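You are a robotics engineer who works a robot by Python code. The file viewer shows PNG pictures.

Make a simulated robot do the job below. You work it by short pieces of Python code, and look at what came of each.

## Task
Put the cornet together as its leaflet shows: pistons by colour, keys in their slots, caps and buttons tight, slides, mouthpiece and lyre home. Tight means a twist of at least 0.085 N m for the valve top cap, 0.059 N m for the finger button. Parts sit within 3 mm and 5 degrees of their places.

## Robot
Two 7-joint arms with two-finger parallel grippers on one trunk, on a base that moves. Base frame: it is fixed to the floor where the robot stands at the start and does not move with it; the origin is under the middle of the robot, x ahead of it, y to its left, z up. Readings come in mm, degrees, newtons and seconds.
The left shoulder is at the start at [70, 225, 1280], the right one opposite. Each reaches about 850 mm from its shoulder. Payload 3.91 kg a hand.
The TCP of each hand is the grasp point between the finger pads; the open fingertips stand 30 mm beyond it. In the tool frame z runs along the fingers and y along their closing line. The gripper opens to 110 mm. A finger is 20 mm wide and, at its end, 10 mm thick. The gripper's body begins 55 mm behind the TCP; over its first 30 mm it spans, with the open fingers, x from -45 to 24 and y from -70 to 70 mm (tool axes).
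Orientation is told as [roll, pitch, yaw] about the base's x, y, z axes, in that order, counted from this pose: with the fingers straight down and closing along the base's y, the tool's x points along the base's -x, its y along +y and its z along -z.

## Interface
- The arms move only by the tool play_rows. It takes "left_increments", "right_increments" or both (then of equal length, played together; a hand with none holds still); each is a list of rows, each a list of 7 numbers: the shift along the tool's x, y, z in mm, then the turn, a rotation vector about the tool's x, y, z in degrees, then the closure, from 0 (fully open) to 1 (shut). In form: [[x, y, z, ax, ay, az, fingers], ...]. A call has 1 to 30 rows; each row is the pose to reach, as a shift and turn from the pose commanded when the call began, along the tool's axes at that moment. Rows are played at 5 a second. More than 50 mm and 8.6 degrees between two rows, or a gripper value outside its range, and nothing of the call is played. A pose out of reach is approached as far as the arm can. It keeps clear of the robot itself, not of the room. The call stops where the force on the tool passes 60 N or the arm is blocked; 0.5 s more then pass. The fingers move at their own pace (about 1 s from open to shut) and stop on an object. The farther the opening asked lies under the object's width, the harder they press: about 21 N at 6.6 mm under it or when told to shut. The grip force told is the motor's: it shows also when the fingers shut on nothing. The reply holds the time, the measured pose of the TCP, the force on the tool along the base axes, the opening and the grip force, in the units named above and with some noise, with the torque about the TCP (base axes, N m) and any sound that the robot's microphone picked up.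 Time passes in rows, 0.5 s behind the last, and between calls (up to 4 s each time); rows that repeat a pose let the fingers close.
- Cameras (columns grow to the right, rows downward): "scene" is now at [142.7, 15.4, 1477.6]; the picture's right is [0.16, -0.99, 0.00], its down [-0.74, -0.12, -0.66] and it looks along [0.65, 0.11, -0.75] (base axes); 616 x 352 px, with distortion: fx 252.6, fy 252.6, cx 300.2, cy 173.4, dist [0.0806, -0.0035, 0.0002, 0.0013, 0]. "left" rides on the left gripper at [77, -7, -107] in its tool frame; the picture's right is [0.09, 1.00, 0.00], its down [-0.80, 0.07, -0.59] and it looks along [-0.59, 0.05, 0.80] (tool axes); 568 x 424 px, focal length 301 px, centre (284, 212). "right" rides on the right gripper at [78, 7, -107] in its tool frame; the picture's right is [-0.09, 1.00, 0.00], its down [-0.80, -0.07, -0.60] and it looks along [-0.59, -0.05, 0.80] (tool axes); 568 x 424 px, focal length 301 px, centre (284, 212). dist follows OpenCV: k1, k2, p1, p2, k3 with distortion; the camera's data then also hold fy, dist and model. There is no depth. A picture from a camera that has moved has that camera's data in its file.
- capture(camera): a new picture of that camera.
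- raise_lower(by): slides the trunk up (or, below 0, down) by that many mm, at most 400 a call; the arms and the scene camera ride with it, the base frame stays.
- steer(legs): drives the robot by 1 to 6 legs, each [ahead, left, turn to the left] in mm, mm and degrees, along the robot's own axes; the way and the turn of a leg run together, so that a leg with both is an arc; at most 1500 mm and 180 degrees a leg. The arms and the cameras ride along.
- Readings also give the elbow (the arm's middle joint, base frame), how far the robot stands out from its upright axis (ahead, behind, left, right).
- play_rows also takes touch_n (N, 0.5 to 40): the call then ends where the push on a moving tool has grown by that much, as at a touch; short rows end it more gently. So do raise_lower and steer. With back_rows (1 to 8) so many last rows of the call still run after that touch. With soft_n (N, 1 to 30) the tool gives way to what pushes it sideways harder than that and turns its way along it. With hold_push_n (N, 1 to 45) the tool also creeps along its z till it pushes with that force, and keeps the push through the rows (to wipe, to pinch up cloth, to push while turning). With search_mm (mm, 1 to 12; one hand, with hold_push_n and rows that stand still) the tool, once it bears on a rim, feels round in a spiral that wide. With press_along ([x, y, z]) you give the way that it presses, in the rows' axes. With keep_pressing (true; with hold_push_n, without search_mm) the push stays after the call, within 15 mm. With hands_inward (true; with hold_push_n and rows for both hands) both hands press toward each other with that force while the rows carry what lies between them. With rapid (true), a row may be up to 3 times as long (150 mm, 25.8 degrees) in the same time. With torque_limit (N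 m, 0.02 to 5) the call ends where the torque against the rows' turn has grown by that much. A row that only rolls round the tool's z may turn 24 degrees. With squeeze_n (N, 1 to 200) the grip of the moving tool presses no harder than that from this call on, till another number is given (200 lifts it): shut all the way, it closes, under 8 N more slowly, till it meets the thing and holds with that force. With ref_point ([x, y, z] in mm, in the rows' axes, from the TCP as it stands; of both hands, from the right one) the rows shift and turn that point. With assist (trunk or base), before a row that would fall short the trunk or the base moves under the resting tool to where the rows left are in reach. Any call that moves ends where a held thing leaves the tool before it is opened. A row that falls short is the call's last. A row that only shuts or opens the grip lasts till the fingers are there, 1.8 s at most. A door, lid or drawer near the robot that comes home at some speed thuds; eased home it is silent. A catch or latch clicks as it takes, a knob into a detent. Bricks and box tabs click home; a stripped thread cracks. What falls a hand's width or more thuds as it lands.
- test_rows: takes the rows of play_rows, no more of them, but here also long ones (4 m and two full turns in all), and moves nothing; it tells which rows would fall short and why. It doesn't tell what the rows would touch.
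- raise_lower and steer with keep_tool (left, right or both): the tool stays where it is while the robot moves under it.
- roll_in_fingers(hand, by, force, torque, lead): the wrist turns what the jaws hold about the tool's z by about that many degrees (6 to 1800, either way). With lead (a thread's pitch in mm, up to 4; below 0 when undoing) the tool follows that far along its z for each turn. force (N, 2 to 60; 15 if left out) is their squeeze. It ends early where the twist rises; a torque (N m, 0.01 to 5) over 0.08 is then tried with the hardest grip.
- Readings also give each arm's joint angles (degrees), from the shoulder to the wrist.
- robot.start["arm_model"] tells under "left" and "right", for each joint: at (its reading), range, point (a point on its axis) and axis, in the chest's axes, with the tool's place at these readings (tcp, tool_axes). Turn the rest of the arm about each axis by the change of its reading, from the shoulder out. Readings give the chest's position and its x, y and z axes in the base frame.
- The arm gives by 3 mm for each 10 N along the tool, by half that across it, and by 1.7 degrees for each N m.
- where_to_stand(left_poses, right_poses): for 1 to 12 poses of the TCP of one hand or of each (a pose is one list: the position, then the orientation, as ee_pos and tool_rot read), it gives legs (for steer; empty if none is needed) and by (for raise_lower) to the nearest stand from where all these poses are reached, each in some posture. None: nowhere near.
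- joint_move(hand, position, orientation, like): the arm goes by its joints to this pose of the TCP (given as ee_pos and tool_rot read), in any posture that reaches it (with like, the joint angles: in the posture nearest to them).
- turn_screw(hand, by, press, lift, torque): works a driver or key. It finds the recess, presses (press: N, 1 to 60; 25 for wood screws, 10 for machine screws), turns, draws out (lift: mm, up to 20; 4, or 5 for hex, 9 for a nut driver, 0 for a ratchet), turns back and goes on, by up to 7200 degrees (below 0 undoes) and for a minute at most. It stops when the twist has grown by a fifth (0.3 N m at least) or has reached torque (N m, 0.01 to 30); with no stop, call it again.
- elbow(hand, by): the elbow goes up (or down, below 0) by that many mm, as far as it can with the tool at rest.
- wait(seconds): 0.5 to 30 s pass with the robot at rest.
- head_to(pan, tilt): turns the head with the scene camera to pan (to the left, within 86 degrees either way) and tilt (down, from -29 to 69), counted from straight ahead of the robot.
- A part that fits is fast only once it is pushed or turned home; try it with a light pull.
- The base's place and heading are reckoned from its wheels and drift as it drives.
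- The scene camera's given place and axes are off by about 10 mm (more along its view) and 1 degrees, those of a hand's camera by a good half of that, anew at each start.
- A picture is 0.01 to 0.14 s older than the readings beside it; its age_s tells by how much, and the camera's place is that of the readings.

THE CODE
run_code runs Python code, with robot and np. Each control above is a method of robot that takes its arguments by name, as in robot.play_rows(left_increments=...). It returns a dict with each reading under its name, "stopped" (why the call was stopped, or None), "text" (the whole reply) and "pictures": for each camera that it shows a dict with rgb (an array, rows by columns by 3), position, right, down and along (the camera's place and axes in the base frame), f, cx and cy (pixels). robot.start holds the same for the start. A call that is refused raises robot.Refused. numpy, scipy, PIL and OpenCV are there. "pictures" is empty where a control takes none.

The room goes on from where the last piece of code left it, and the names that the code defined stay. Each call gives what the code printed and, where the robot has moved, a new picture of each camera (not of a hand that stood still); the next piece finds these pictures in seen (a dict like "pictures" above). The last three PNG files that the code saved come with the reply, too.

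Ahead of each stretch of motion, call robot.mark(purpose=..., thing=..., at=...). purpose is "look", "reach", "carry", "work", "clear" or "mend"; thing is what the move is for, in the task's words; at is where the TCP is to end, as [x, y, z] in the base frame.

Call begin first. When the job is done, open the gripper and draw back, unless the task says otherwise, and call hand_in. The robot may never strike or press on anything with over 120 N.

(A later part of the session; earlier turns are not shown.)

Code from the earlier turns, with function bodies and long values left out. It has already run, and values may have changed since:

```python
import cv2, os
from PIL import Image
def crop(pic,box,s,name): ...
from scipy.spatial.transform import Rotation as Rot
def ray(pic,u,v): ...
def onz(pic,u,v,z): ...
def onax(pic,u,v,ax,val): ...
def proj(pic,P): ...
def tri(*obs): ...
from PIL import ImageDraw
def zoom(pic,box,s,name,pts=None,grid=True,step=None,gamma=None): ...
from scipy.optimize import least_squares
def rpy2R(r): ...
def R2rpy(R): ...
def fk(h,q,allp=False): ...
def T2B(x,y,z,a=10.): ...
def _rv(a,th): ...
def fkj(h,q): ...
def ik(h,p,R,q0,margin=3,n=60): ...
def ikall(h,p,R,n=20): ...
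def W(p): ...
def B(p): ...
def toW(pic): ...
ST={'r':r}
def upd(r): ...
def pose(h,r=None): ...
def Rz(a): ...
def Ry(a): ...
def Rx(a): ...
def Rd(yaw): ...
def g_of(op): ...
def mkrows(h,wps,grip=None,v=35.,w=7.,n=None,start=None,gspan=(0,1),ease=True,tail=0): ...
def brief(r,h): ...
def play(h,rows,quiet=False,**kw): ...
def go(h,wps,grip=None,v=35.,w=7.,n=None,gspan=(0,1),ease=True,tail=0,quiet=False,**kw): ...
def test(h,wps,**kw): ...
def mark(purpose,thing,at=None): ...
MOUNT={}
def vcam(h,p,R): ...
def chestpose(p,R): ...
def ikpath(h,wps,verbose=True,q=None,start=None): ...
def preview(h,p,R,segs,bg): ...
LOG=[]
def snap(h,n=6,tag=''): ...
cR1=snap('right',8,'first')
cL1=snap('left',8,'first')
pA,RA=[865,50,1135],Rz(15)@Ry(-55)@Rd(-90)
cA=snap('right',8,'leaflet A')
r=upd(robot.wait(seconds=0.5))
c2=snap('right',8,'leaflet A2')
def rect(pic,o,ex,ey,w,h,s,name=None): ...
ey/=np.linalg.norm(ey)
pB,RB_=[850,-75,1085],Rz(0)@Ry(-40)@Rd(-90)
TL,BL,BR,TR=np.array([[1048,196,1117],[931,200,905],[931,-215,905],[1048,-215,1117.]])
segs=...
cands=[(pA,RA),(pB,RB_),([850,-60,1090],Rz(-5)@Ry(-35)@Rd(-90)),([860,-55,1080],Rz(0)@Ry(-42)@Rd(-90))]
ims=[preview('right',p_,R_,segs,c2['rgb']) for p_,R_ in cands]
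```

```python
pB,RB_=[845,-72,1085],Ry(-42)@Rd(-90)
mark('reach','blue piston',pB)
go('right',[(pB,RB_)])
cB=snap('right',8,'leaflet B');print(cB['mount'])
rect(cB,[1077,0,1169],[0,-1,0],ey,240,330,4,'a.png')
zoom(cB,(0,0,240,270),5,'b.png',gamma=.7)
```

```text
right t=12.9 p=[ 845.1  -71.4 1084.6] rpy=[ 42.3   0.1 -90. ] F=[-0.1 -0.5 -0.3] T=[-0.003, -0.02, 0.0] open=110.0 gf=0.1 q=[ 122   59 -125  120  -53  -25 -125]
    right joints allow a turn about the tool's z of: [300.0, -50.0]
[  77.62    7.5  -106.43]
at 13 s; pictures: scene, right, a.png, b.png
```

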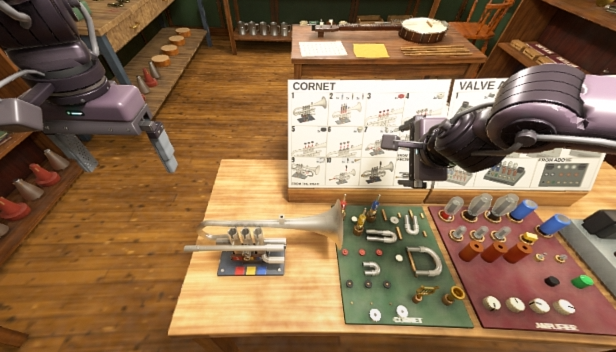

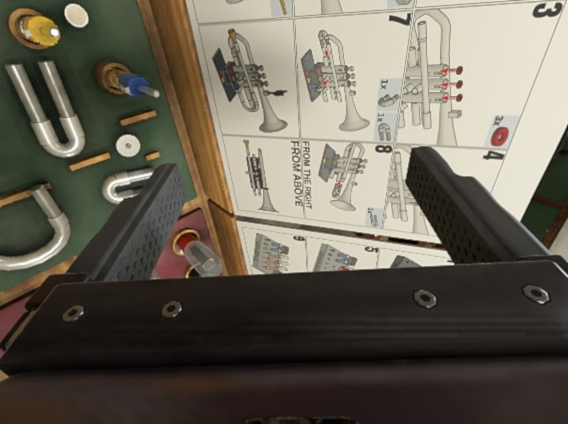

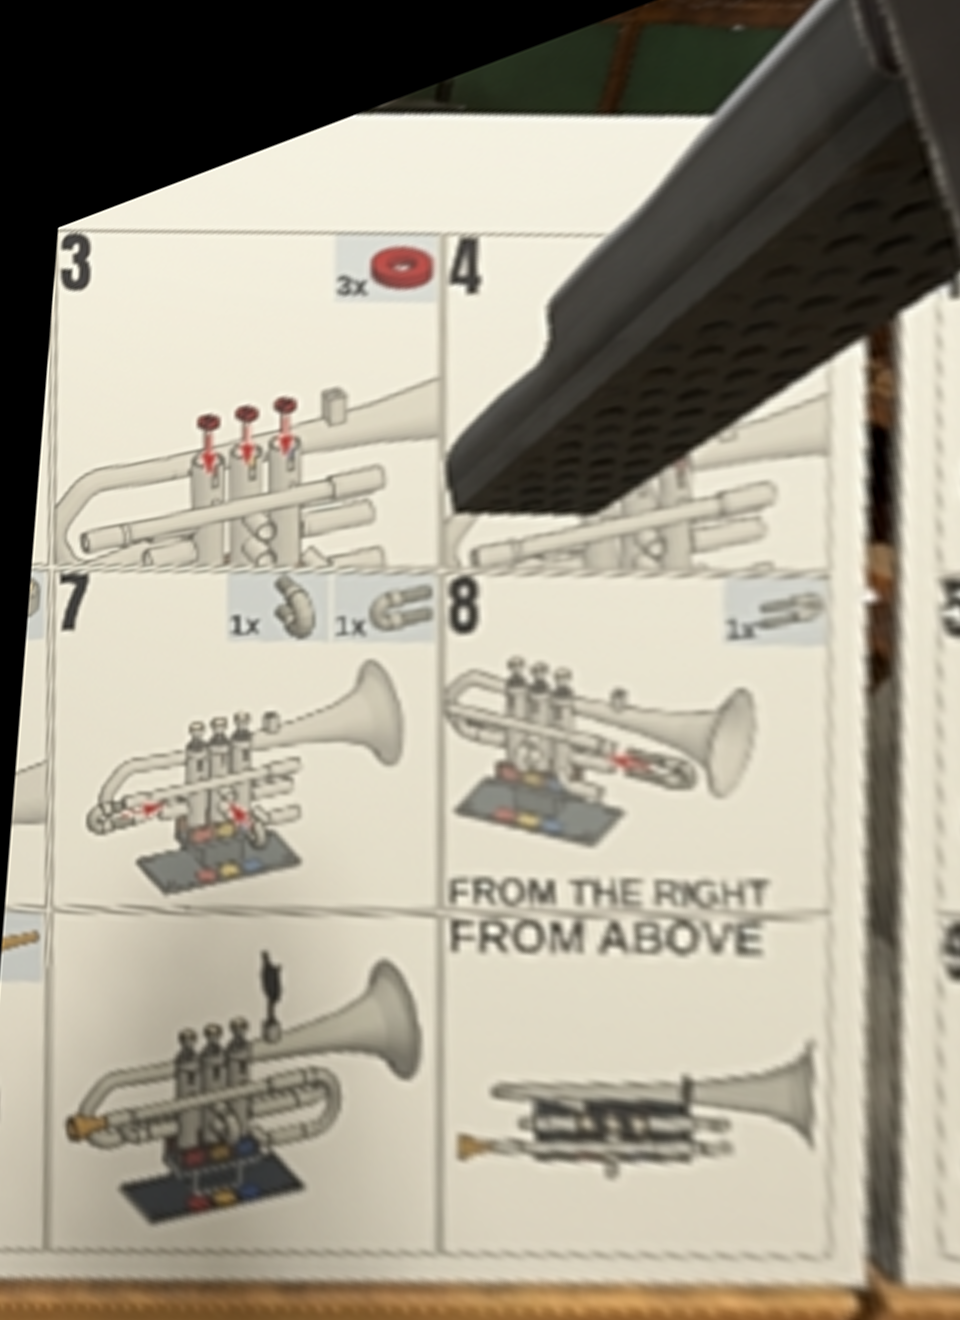

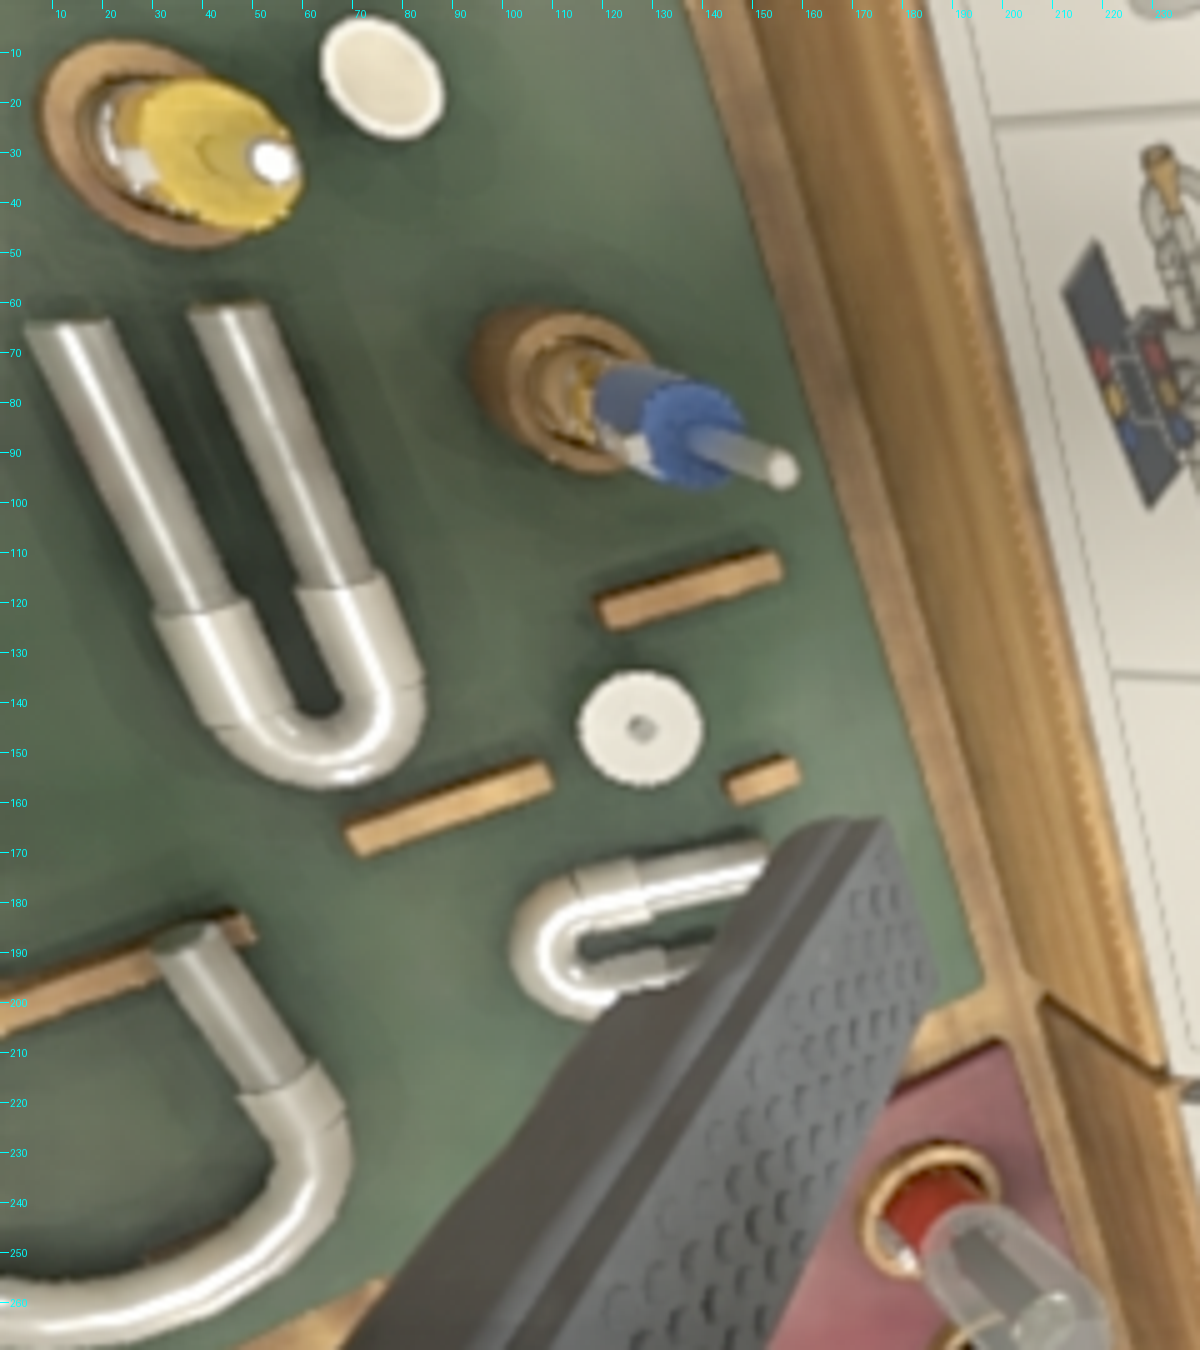

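```python
O={'blue_top':[(cR1,181,256),(cB,155.6,93.3)],
'blue_bar':[(cR1,188,238),(c2,65.5,233),(cB,138.5,86.5)],
'blue_cup':[(cR1,197,213),(c2,41.5,216),(cB,116,77.8)],
'yel_top':[(cR1,207,227.5),(c2,4,217),(cB,54,31.7)],
'yel_bar':[(cR1,213,210),(cB,43,30.3)],
'red_top':[(cR1,249.3,252.5),(c2,62,146.5)],
'red_bar':[(cR1,251.5,233.5),(c2,42.5,138)],
'btn2':[(cR1,229,203),(c2,13,168.3),(cB,75.7,14.7)],
'capC':[(c2,40,268.5),(cB,127.6,145)],
'blue_key':[(c2,54,237),(cB,126.3,89.3)]}
for k,v in O.items(): print(k,*tri(*v))
cS2=snap('scene',8,'B')
zoom(cS2,(330,190,440,250),12,'a.png')
zoom(cR1,(165,165,275,265),11,'b.png',gamma=1.5)
```

```text
blue_top [863.19 -53.34 916.68] [3.45, 3.45]
blue_bar [861.77 -52.01 880.42] [4.09, 2.48, 3.87]
blue_cup [861.61 -52.33 820.69] [4.84, 1.79, 4.73]
yel_top [814.1   -4.51 920.06] [3.53, 1.62, 3.6]
yel_bar [814.84  -4.69 882.85] [3.43, 3.43]
red_top [860.11  40.23 919.38] [2.43, 2.43]
red_bar [860.64  39.99 879.86] [2.89, 2.89]
btn2 [851.33   1.26 814.13] [5.13, 2.24, 4.4]
capC [ 849.75 -117.3   811.91] [2.18, 2.18]
blue_key [851.12 -48.72 884.45] [2.31, 2.31]
at 13 s; pictures: a.png, b.png
```

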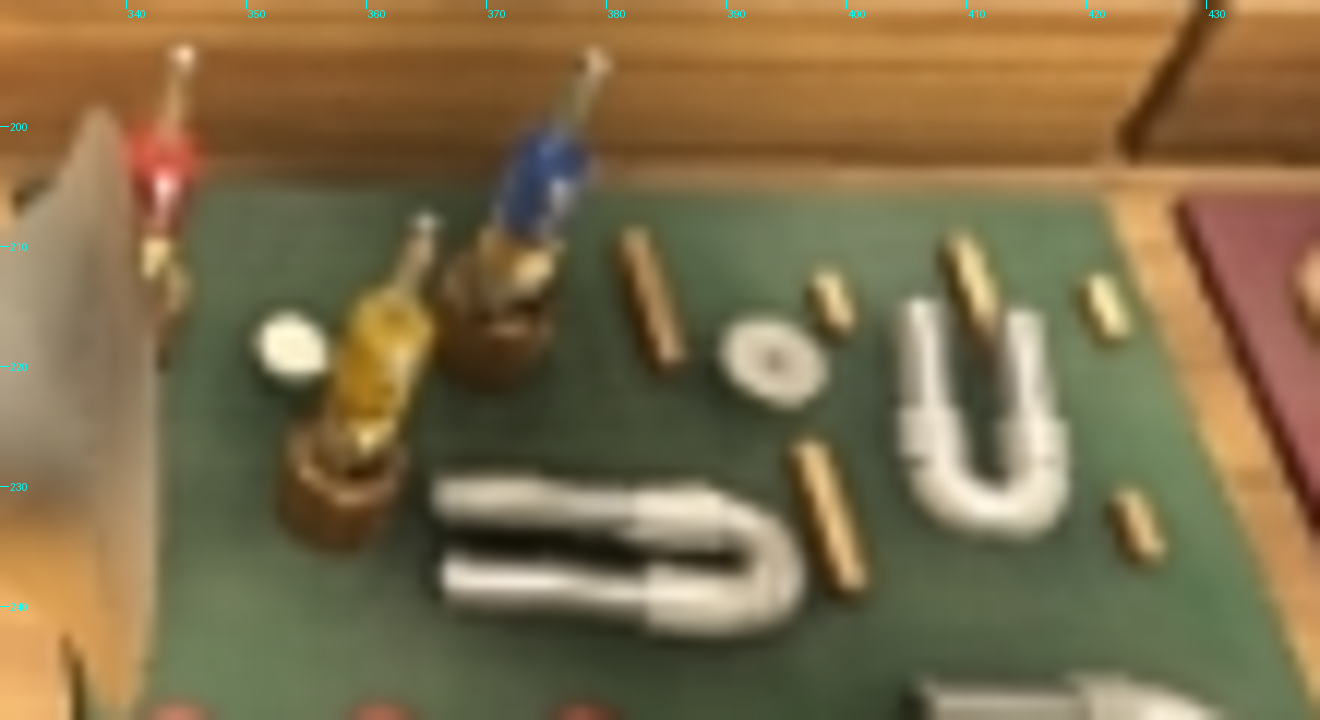

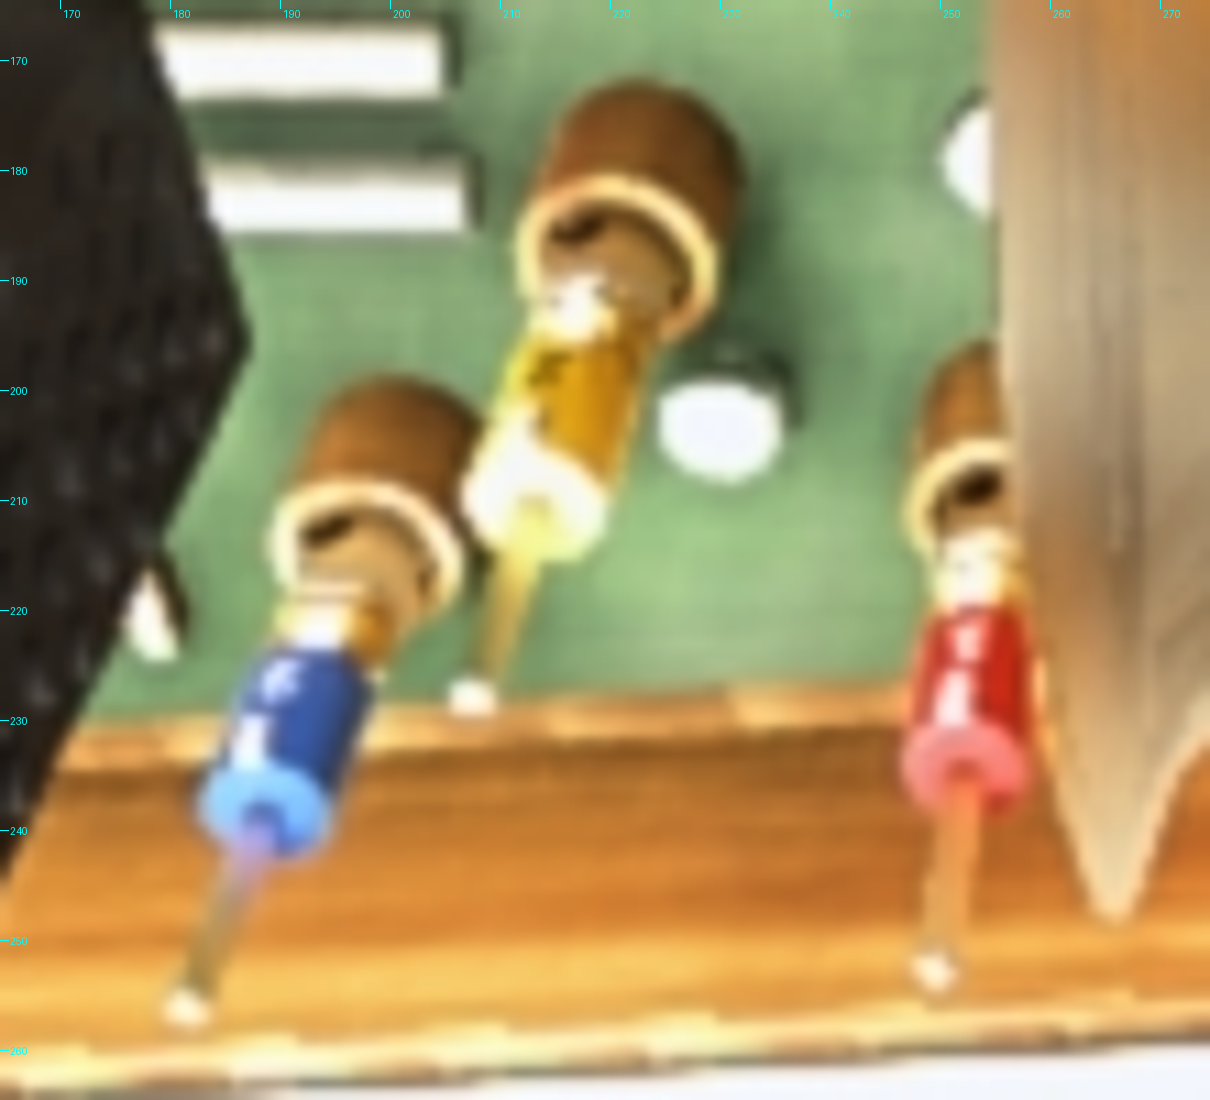

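```python
pC=[855,-50,1005]
ikpath('right',[(pC,Rd(-90))])
mark('reach','blue piston',pC)
go('right',[(pC,Rd(-90))],grip=g_of(30))
cC=snap('right',8,'above blue');print(cC['mount'])
zoom(cC,(120,0,440,270),4,'a.png',gamma=.8)
```

```text
[ 855  -50 1005] [  0.   0. -90.] q [ 109.   30. -125.   80.  -69.   21. -131.] err 0.0 worst 0.0
right t=14.9 p=[ 855.   -47.8 1004.6] rpy=[ -0.2   0.1 -90.3] F=[0.9 0.6 0. ] T=[-0.018, 0.013, 0.01] open=30.4 gf=0.0 q=[ 109   31 -123   81  -70   20 -131]
    right joints allow a turn about the tool's z of: [310.0, -50.0]
[  77.8     8.49 -107.39]
at 15 s; pictures: scene, right, a.png
```

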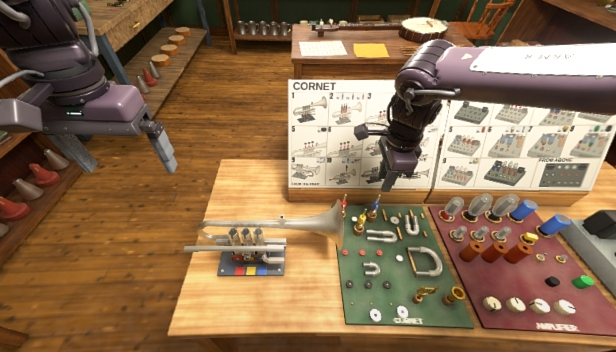

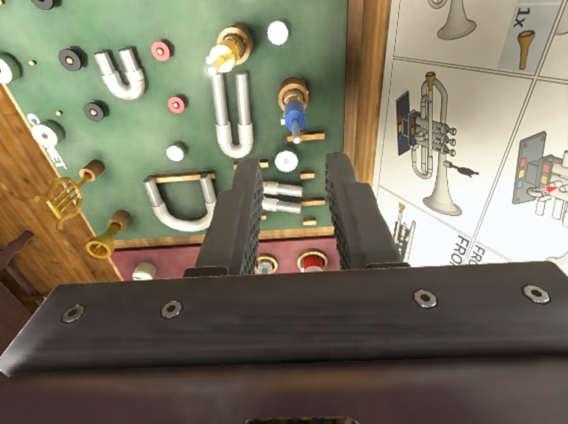

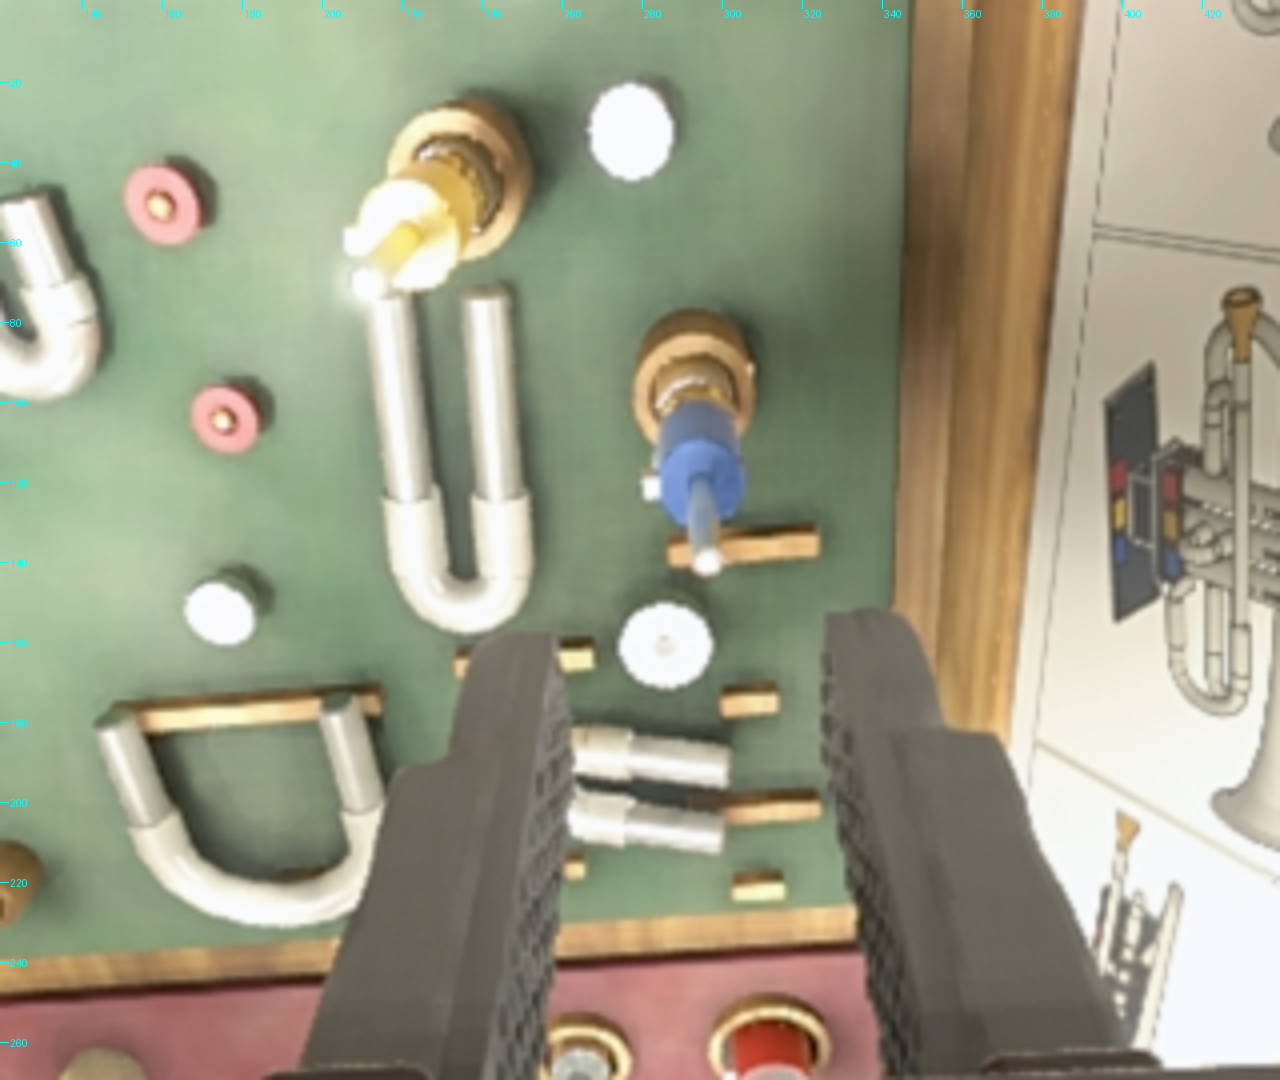

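```python
def montage(items,half=12,s=8,cols=7,name='a.png',gamma=None,mark_=True):
    """items: (pic,u,v,label); ticks each 5 px from the centre"""
    T=[]
    for pic,u,v,lab in items:
        n=2*half*s
        xs=(np.arange(n)+.5)/s-half
        mx,my=np.meshgrid(xs+u,xs+v)
        im=cv2.remap(pic['rgb'],mx.astype(np.float32),my.astype(np.float32),cv2.INTER_CUBIC)
        if gamma: im=(255*(im/255.)**gamma).astype(np.uint8)
        im=Image.fromarray(im);d=ImageDraw.Draw(im);c=n/2-.5
        if mark_:
            for a,b in ((-2.5*s,-.6*s),(.6*s,2.5*s)):
                d.line([c+a,c,c+b,c],fill=(255,0,255));d.line([c,c+a,c,c+b],fill=(255,0,255))
        d.rectangle([0,0,n,11],fill=(0,0,0));d.text((2,0),'%s %.1f,%.1f'%(lab,u,v),fill=(255,255,0))
        T.append(np.array(im))
    while len(T)%cols:T.append(np.zeros_like(T[0]))
    Image.fromarray(np.vstack([np.hstack(T[i:i+cols]) for i in range(0,len(T),cols)])).save(name)
def blob(pic,u,v,rad=4,kind='bright'):
    im=pic['rgb'].astype(float)
    for it in range(3):
        ys,xs=np.mgrid[int(v-rad-1):int(v+rad+3),int(u-rad-1):int(u+rad+3)]
        ok=(ys>=0)&(xs>=0)&(ys<im.shape[0])&(xs<im.shape[1]);ys=ys[ok];xs=xs[ok]
        px=im[ys,xs];rr=np.hypot(xs-u,ys-v)
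        f={'bright':px.mean(1),'dark':-px.mean(1),'red':px[:,0]-px[:,1],'white':px[:,2]+px[:,0],'green':px[:,1],'ng':px[:,0]-.9*px[:,1]}[kind]
        m=rr<=rad
        lo=np.median(f[m&(rr>rad-1.2)]);hi=np.percentile(f[m],92)
        w=np.clip((f-lo)/(hi-lo+1e-6),0,1);w=np.clip((w-.3)/.4,0,1)*m
        u,v=(w*xs).sum()/w.sum(),(w*ys).sum()/w.sum()
    return round(u,2),round(v,2)
OBS={}
def add(name,pic,u,v,rad=None,kind='bright'):
    if rad: u,v=blob(pic,u,v,rad,kind)
    OBS.setdefault(name,{})[pic['i']]=(u,v)
for a in [('blue_top',cR1,181,256,4),('blue_top',cB,155.6,93.3,6),('blue_top',cC,296,139,5,'white'),('blue_top',cS2,379,194.5,2.5,'white'),
 ('yel_top',cR1,207,227.5,3.5,'white'),('yel_top',c2,4,217,5,'white'),('yel_top',cB,54,31.7,6,'white'),('yel_top',cC,210.5,69.5),('yel_top',cS2,365,207.7,2.5,'white'),
 ('red_top',cR1,249.3,252.5,4,'white'),('red_top',c2,62,146.5,5,'white'),('red_top',cS2,344.7,193.7,2.5,'white'),
 ('btn2',cR1,229.5,203.3,8),('btn2',c2,13,168.3,13),('btn2',cB,75.7,14.7,16),('btn2',cC,277,32,15),('btn2',cS2,353.6,218,5),
 ('btn1',cR1,142,137,10),('btn1',cC,174,152,12),('btn1',cS2,398.7,256,6),
 ('capC',c2,40,268.5,17),('capC',cB,127.6,145,15),('capC',cC,285.5,160,14),('capC',cS2,393.7,219,6),
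 ('capA',cR1,127.5,28.5,16),('capA',cC,45,134,16),('capA',cS2,401.7,310,9),
 ('red3',cR1,179.5,143.7,8,'red'),('red3',cC,175.5,103.5,11,'red'),('red3',cS2,378.7,251.5,5,'red'),
 ('red2',cR1,212,141.3,8,'red'),('red2',cC,160,50,13,'red'),('red2',cS2,361.7,251,5,'red'),
 ('blk3',cR1,160.5,82,4),('blk3',cC,94,111,5),('blk3',cS2,386.5,282.5,2.5),
 ('blk2',cR1,197,79,4),('blk2',cC,69,60,5),('blk2',cS2,368,282.5,2.5),
 ('pin3',cR1,151.5,43.7,4,'ng'),('pin3',cC,58,114,4,'ng'),('pin2',cR1,190,40,4,'ng'),('pin2',cC,31,63,4,'ng'),
 ('scFL',cR1,493.2,83.5,6),('scFL',cL1,229,27,5),('scFR',cR1,375,93.3,6),('scFR',cL1,118.5,15.5),
 ('v3',cR1,456.5,162),('v2',cR1,487,159.7),('v1',cR1,518,157.5),('v3',cL1,109,61.5),('v2',cL1,137.5,64),('v1',cL1,165.5,66),
 ('lyrehole',cR1,396.5,200,4,'dark'),('lyrehole',cL1,63.5,94,4,'dark'),('lyrehole',cS2,281.5,216.5,2,'dark'),
 ]: add(*a)
items=[(LOG[i],u,v,'%s %d'%(k,i)) for k,d in OBS.items() for i,(u,v) in d.items()]
montage(items[:32],half=14,s=7,cols=8,name='a.png');montage(items[32:],half=14,s=7,cols=8,name='b.png')
```

```text
at 15 s; pictures: a.png, b.png
```

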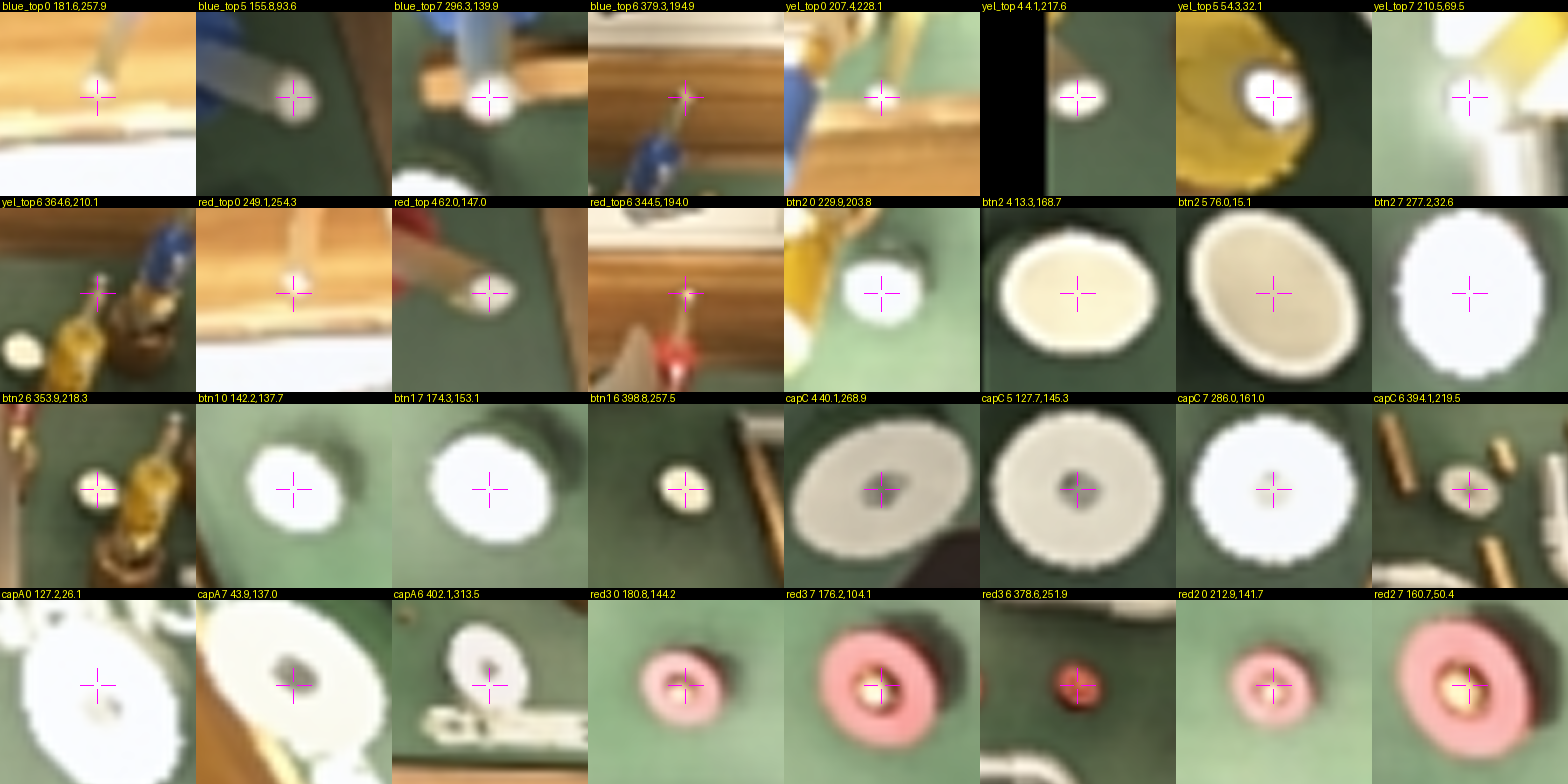

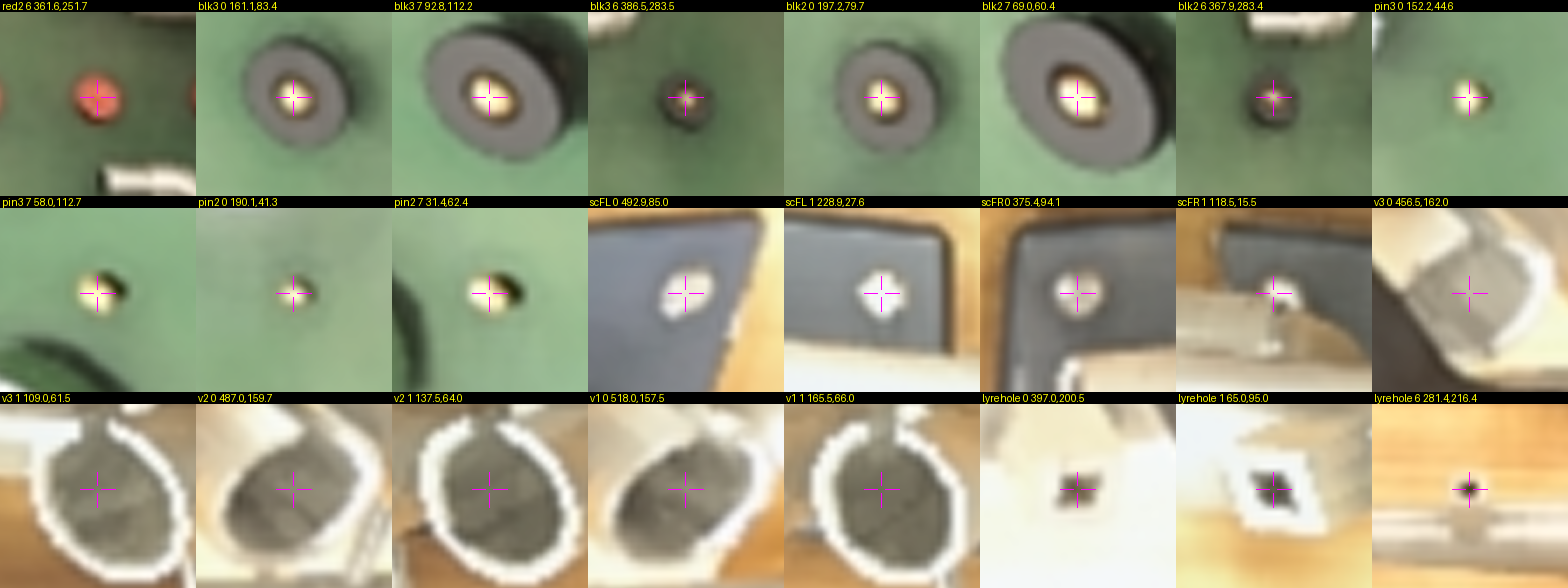

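```python
for k,i,uv in [('blue_top',0,(181.5,256.6)),('red_top',0,(249.3,252.9)),('yel_top',6,(364.9,208.2)),('capA',0,(127.8,29.2)),('capA',7,(44.2,135.5)),('capA',6,(402.1,311.0)),('v3',1,(110.8,62.5)),('v2',1,(139,65)),('v1',1,(167,67)),('v3',0,(456.8,162.6)),('v2',0,(487.2,160.2)),('v1',0,(518.2,158.1)),('scFR',1,(119,16.3)),('red3',0,(180.2,144.2))]: OBS[k][i]=uv
from scipy.sparse import lil_matrix
NOM={'right':(np.array([78.,7.3,-106.5]),MOUNT['right'][1]),'left':(np.array([77.,-7,-106.5]),MOUNT['left'][1])}
for h in NOM:
    U,_,Vt=np.linalg.svd(NOM[h][1]);NOM[h]=(NOM[h][0],U@Vt)
def basecam(pic,mode):
    if mode=='cam' or pic['h']=='scene':
        M=np.array([pic['right'],pic['down'],pic['along']]).T;U,_,Vt=np.linalg.svd(M);return np.array(pic['position']),U@Vt
    t,M=NOM[pic['h']];return pic['tcp']+pic['R']@t,pic['R']@M
def mkcam(pic,mode,x,e=None):
    t,M=basecam(pic,mode)
    t=t+M@x[:3];M=M@Rot.from_rotvec(np.radians(x[3:6])).as_matrix()
    if e is not None: t=t+e[:3];M=Rot.from_rotvec(np.radians(e[3:])).as_matrix()@M
    q=dict(pic);q.update(position=t,right=M[:,0],down=M[:,1],along=M[:,2])
    if len(x)>6: q['f']=pic['f']*(1+x[6]/100);q['fy']=pic.get('fy',pic['f'])*(1+x[6]/100)
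    return q
def BA(mode,sp=.5,sr=.1,spx=.35,verbose=True,extra=None,sf=.05):
    names=[k for k,d in OBS.items() if len(d)>=2];ids=sorted({i for k in names for i in OBS[k]})
    P0=np.array([tri(*[(LOG[i],*uv) for i,uv in OBS[k].items()])[0] for k in names])
    H=['right','left','scene'];nc=21;ne=6*len(ids)
    per={i:([j for j,k in enumerate(names) if i in OBS[k]],np.array([OBS[k][i] for k in names if i in OBS[k]])) for i in ids}
    def un(x): return {h:x[7*j:7*j+7] for j,h in enumerate(H)},{i:x[nc+6*j:nc+6*j+6] for j,i in enumerate(ids)},x[nc+ne:].reshape(-1,3)
    def res(x,det=False):
        C,E,P=un(x);out=[];D={}
        for i in ids:
            c=mkcam(LOG[i],mode,C[LOG[i]['h']],E[i]);js,uv=per[i];d=np.atleast_2d(proj(c,P[js]))-uv;D[i]=d
            out.append(d.ravel()/spx);out.append(E[i]/np.array([sp]*3+[sr]*3))
        for h in H: out.append(C[h]/np.array(([10,10,15,1.2,1.2,1.2,sf] if h=='scene' else [4,4,5,.7,.7,.7,sf])))
        if extra: out.append(extra(C,E,dict(zip(names,P))))
        return D if det else np.concatenate(out)
    s=least_squares(res,np.r_[np.zeros(nc+ne),P0.ravel()],loss='soft_l1',f_scale=2,x_scale='jac')
    C,E,P=un(s.x);D=res(s.x,True);sd=np.sqrt(np.diag(np.linalg.pinv(s.jac.T@s.jac)))
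    if verbose:
        print(mode,'cost %.1f'%s.cost)
        for j,h in enumerate(H): print(' ',h,C[h],'+-',sd[7*j:7*j+7])
        for i in ids: print('  pic',i,LOG[i]['h'],'rms %.2f'%np.sqrt((D[i]**2).mean()),E[i],[ (names[per[i][0][j]],D[i][j].round(1).tolist()) for j in range(len(D[i])) if np.abs(D[i][j]).max()>1])
    return C,E,dict(zip(names,P))
for mode in ('cam','tcp'):
    C,E,P=BA(mode,sp=.2,sr=.05)
print(P)
```

```text
cam cost 13.6
  right [-3.31  0.38  6.83  0.04  0.11 -1.08  0.  ] +- [1.06 0.8  1.02 0.12 0.18 0.14 0.05]
  left [-0.97  0.44  2.12  0.12  0.16  0.07  0.  ] +- [3.44 2.09 3.67 0.35 0.48 0.34 0.05]
  scene [ 0.13 13.18 16.18 -1.21  0.66 -0.89 -0.  ] +- [4.19 3.72 3.3  0.33 0.35 0.21 0.05]
  pic 0 right rms 0.13 [ 0.01 -0.    0.06 -0.01 -0.01  0.01] []
  pic 1 left rms 0.07 [ 0. -0. -0.  0.  0.  0.] []
  pic 4 right rms 0.11 [ 0.01  0.02 -0.01 -0.   -0.   -0.  ] []
  pic 5 right rms 0.12 [ 0.    0.07  0.02  0.01 -0.01 -0.  ] []
  pic 6 scene rms 0.18 [-0. -0. -0. -0.  0.  0.] []
  pic 7 right rms 0.15 [-0.02 -0.08 -0.07  0.01 -0.    0.  ] []
tcp cost 20.7
  right [-5.6   4.15  8.51  0.07  0.06 -0.39  0.  ] +- [1.08 0.81 1.03 0.12 0.19 0.14 0.05]
  left [-4.31  4.91  3.81  0.14 -0.23  0.48  0.  ] +- [3.96 2.31 3.83 0.37 0.5  0.36 0.05]
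  scene [ 5.84 11.19 18.59 -1.17  0.57 -0.29  0.  ] +- [4.33 3.85 3.36 0.35 0.36 0.22 0.05]
  pic 0 right rms 0.12 [ 0.01  0.01  0.02 -0.01 -0.01  0.05] []
  pic 1 left rms 0.11 [ 0.01 -0.01  0.    0.    0.   -0.  ] []
  pic 4 right rms 0.18 [-0.02  0.14 -0.06  0.04  0.01  0.  ] []
  pic 5 right rms 0.21 [ 0.02 -0.01  0.02 -0.02  0.01 -0.02] []
  pic 6 scene rms 0.22 [-0. -0. -0. -0.  0. -0.] []
  pic 7 right rms 0.19 [-0.02 -0.14  0.02  0.   -0.01 -0.01] []
{'blue_top': array([856.45, -53.87, 926.73]), 'yel_top': array([811.72,  -9.43, 927.44]), 'red_top': array([855.85,  35.02, 927.98]), 'btn2': array([846.53,  -3.69, 827.19]), 'btn1': array([ 732.08, -100.52,  826.3 ]), 'capC': array([ 844.68, -117.39,  827.62]), 'capA': array([610.26, -71.74, 826.8 ]), 'red3': array([746.89, -53.86, 822.57]), 'red2': array([746.91,  -9.17, 822.2 ]), 'blk3': array([667.71, -53.85, 825.65]), 'blk2': array([667.2 ,  -9.78, 825.01]), 'pin3': array([627.73, -54.06, 816.79]), 'pin2': array([627.93,  -9.62, 817.37]), 'scFL': array([704.88, 348.86, 813.78]), 'scFR': array([703.26, 205.29, 816.43]), 'v3': array([731.53, 249.97, 953.75]), 'v2': array([731.72, 277.64, 953.  ]), 'v1': array([731.74, 305.48, 952.6 ]), 'lyrehole': array([765.15, 197.87, 961.18])}
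at 15 s; pictures: none, as the robot has not moved
```

```python
C,E,P=BA('cam',sp=.15,sr=.03,spx=.25)
for k,v in P.items(): print(k,v)
def cal(pic): return mkcam(pic,'cam',C[pic['h']])
print([ (q['i'],q['mount'].round(1).tolist()) for q in LOG if q['h']=='right'])
Ms=[q['R'].T@basecam(q,'cam')[1] for q in LOG if q['h']=='right']
Mm=Rot.from_matrix(Ms).mean(); print(Mm.as_matrix().T.round(4).tolist(),[np.degrees((Rot.from_matrix(m)*Mm.inv()).as_rotvec()).round(2).tolist() for m in Ms])
def toolcam(h,t,M,rgb=None):
    x=C[h];t=t+M@x[:3];M=M@Rot.from_rotvec(np.radians(x[3:6])).as_matrix()
    return dict(position=t,right=M[:,0],down=M[:,1],along=M[:,2],f=300.6,cx=284.,cy=212.,rgb=rgb)
tc=toolcam('right',np.array([78,7.3,-106.5]),Mm.as_matrix())
ims=[]
for pic,op,boxes in ((cC,30.4,[(225,140,285,220),(305,135,365,215)]),(cB,110,[(140,150,200,230),(390,135,450,215)])):
    pts=proj(tc,[[x,s*(op/2+t),z] for s in(-1,1) for x in (10,-10) for t in (0,10) for z in (30,)]+[[x,s*op/2,z] for s in(-1,1) for x in (10,-10) for z in (25,20,15,10,5,0)])
    ims.append(np.hstack([np.array(zoom(pic,b,9,None,pts=pts,gamma=.7)) for b in boxes]))
Image.fromarray(np.vstack(ims)).save('a.png')
```

```text
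cam cost 21.6
  right [-3.31  0.34  7.01  0.04  0.08 -1.1   0.  ] +- [0.79 0.59 0.76 0.09 0.14 0.1  0.05]
  left [-1.8   0.09  2.96  0.17  0.18  0.04  0.  ] +- [3.3  1.73 3.47 0.32 0.45 0.3  0.05]
  scene [-0.39 13.39 16.97 -1.22  0.72 -0.93 -0.  ] +- [3.29 2.8  2.49 0.25 0.27 0.15 0.05]
  pic 0 right rms 0.13 [ 0.01 -0.    0.06 -0.01 -0.01  0.01] []
  pic 1 left rms 0.07 [ 0. -0. -0.  0.  0.  0.] []
  pic 4 right rms 0.10 [-0.    0.01 -0.01 -0.    0.   -0.  ] []
  pic 5 right rms 0.12 [ 0.01  0.08  0.02  0.01 -0.01  0.  ] []
  pic 6 scene rms 0.18 [-0.  0. -0. -0.  0.  0.] []
  pic 7 right rms 0.14 [-0.02 -0.09 -0.07  0.   -0.    0.  ] []
blue_top [860.24 -53.3  921.59]
yel_top [814.09  -7.8  922.44]
red_top [859.41  37.59 921.38]
btn2 [849.41  -2.41 820.09]
btn1 [ 733.59 -101.25  821.76]
capC [ 848.05 -119.08  820.51]
capA [610.03 -72.53 823.32]
red3 [748.2  -53.9  817.35]
red2 [747.84  -8.46 816.61]
blk3 [667.9  -54.19 821.39]
blk2 [666.99  -9.48 820.44]
pin3 [627.52 -54.61 812.92]
pin2 [627.29  -9.56 813.18]
scFL [701.2  351.93 807.66]
scFR [701.1  207.6  810.65]
v3 [728.75 253.29 949.84]
v2 [728.65 281.   949.02]
v1 [728.36 308.88 948.53]
lyrehole [763.1  201.48 957.42]
[(0, [76.3, 7.8, -105.8]), (3, [79.7, 6.1, -105.2]), (4, [79.9, 6.4, -105.1]), (5, [77.6, 7.5, -106.4]), (7, [77.8, 8.5, -107.4])]
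[[-0.0872, 0.9962, -0.0006], [-0.8005, -0.0704, -0.5952], [-0.593, -0.0514, 0.8036]] [[0.18, 0.13, -0.17], [-0.14, 0.13, -0.04], [-0.03, 0.06, 0.02], [0.07, -0.15, 0.1], [-0.08, -0.17, 0.09]]
at 15 s; pictures: a.png
```

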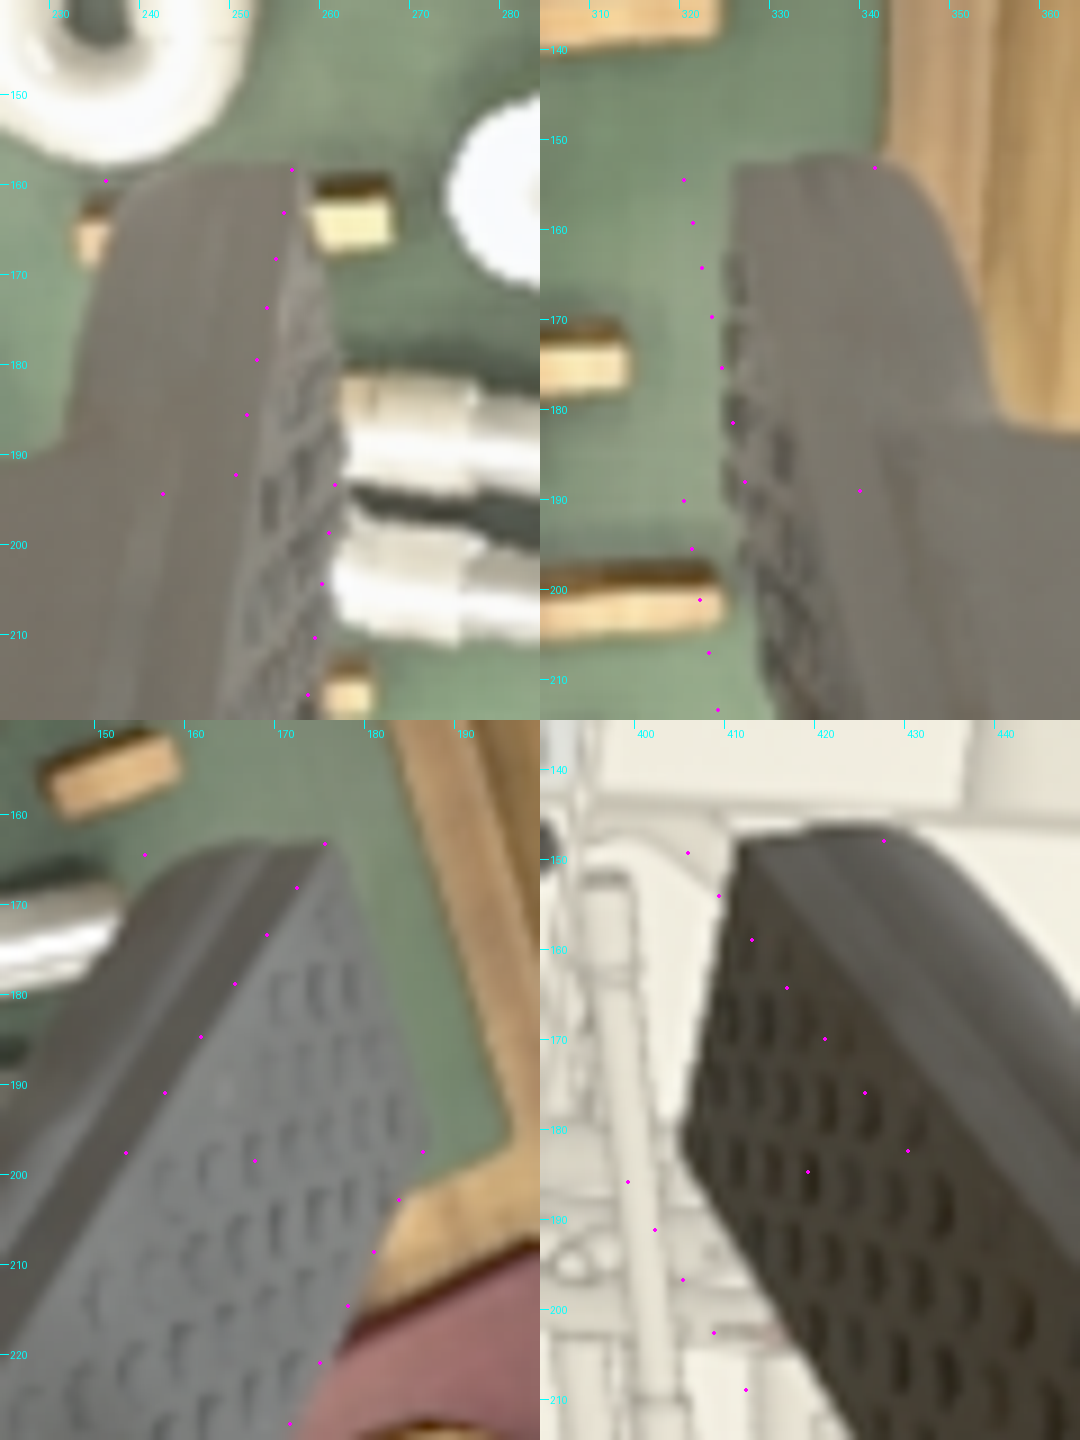

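```python
def nomM(sg,pitch=36.48):
    c,s=np.cos(np.radians(pitch)),np.sin(np.radians(pitch))
    return Rz(5*sg)@np.array([[0,1,0],[-c,0,-s],[-s,0,c]]).T
NOM={'right':(np.array([77.5,6.8,-106.7]),nomM(1)),'left':(np.array([77.3,-6.8,-106.5]),nomM(-1))}
def toolcam(h,x,rgb=None):
    t,M=NOM[h];t=t+M@x[:3];M=M@Rot.from_rotvec(np.radians(x[3:6])).as_matrix()
    return dict(position=t,right=M[:,0],down=M[:,1],along=M[:,2],f=300.6,cx=284.,cy=212.,rgb=rgb)
FING={'right':[(30.4,-1,1,258.3,157.7),(30.4,-1,-1,263.2,190.5),(30.4,1,1,325.7,152.5),(110,-1,1,176.7,163.0),(110,-1,-1,187.7,196.3),(110,1,1,411.5,148.2),(110,1,-1,404.7,181.0)],'left':[]}
EQ=[('blk3','blk2'),('red3','red2'),('pin3','pin2'),('btn1','btn2'),('capA','capC'),('blue_top','red_top'),('blue_top','yel_top'),('v1','v3'),('v1','v2'),('scFL','scFR')]
def extra(C,E,P):
    o=[]
    for h in FING:
        tc=toolcam(h,C[h])
        for op,sy,sx,u,v in FING[h]: o+=list((proj(tc,[9.5*sx,sy*(op/2+.85),30])-[u,v])/1.2)
    o+=[(P[a][2]-P[b][2])/.15 for a,b in EQ]
    return np.array(o)
C,E,P=BA('cam',sp=.15,sr=.03,spx=.25,extra=extra)
print(extra(C,E,P))
for k,v in P.items(): print(k,v)
zoom(cL1,(140,135,460,215),5,'a.png',gamma=.7,step=10)
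```

```text
cam cost 35.2
  right [-4.78  0.92  6.92  0.06  0.26 -0.97 -0.01] +- [0.38 0.33 0.51 0.07 0.09 0.08 0.05]
  left [-4.7   0.73  5.71  0.42  0.54 -0.05  0.  ] +- [3.43 1.66 3.48 0.33 0.45 0.31 0.05]
  scene [ 0.49 14.44 15.83 -1.07  0.66 -0.85 -0.  ] +- [3.24 2.86 2.25 0.25 0.27 0.14 0.05]
  pic 0 right rms 0.15 [-0.01 -0.    0.1  -0.01 -0.01 -0.  ] []
  pic 1 left rms 0.09 [ 0.   -0.01 -0.    0.    0.    0.  ] []
  pic 4 right rms 0.15 [-0.06 -0.1   0.03 -0.04  0.01 -0.01] []
  pic 5 right rms 0.13 [ 0.08  0.17  0.03  0.03 -0.02  0.01] []
  pic 6 scene rms 0.20 [-0. -0. -0. -0.  0.  0.] []
  pic 7 right rms 0.19 [-0.01 -0.05 -0.17  0.02 -0.01  0.  ] []
[ 0.15 -0.15 -0.23  0.35 -0.12  0.71  0.45 -0.36 -0.22 -0.91 -0.64 -0.12 -0.56  1.58  0.41  0.18 -0.13  0.27  0.24  0.06 -0.45 -0.37  0.12 -0.14]
blue_top [859.34 -52.95 923.06]
yel_top [813.56  -7.83 923.13]
red_top [858.41  37.55 923.06]
btn2 [849.04  -2.35 821.72]
btn1 [ 733.49 -101.17  821.76]
capC [ 847.55 -117.97  823.02]
capA [610.14 -72.47 823.06]
red3 [748.11 -53.84 817.61]
red2 [747.86  -8.38 817.59]
blk3 [667.92 -54.16 821.2 ]
blk2 [667.24  -9.44 821.14]
pin3 [627.75 -54.5  813.12]
pin2 [627.46  -9.57 813.14]
scFL [701.31 351.68 809.64]
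scFR [701.96 207.92 809.66]
v3 [729.82 253.5  949.35]
v2 [729.46 281.11 949.27]
v1 [728.97 308.81 949.29]
lyrehole [764.56 201.68 956.2 ]
at 15 s; pictures: a.png
```

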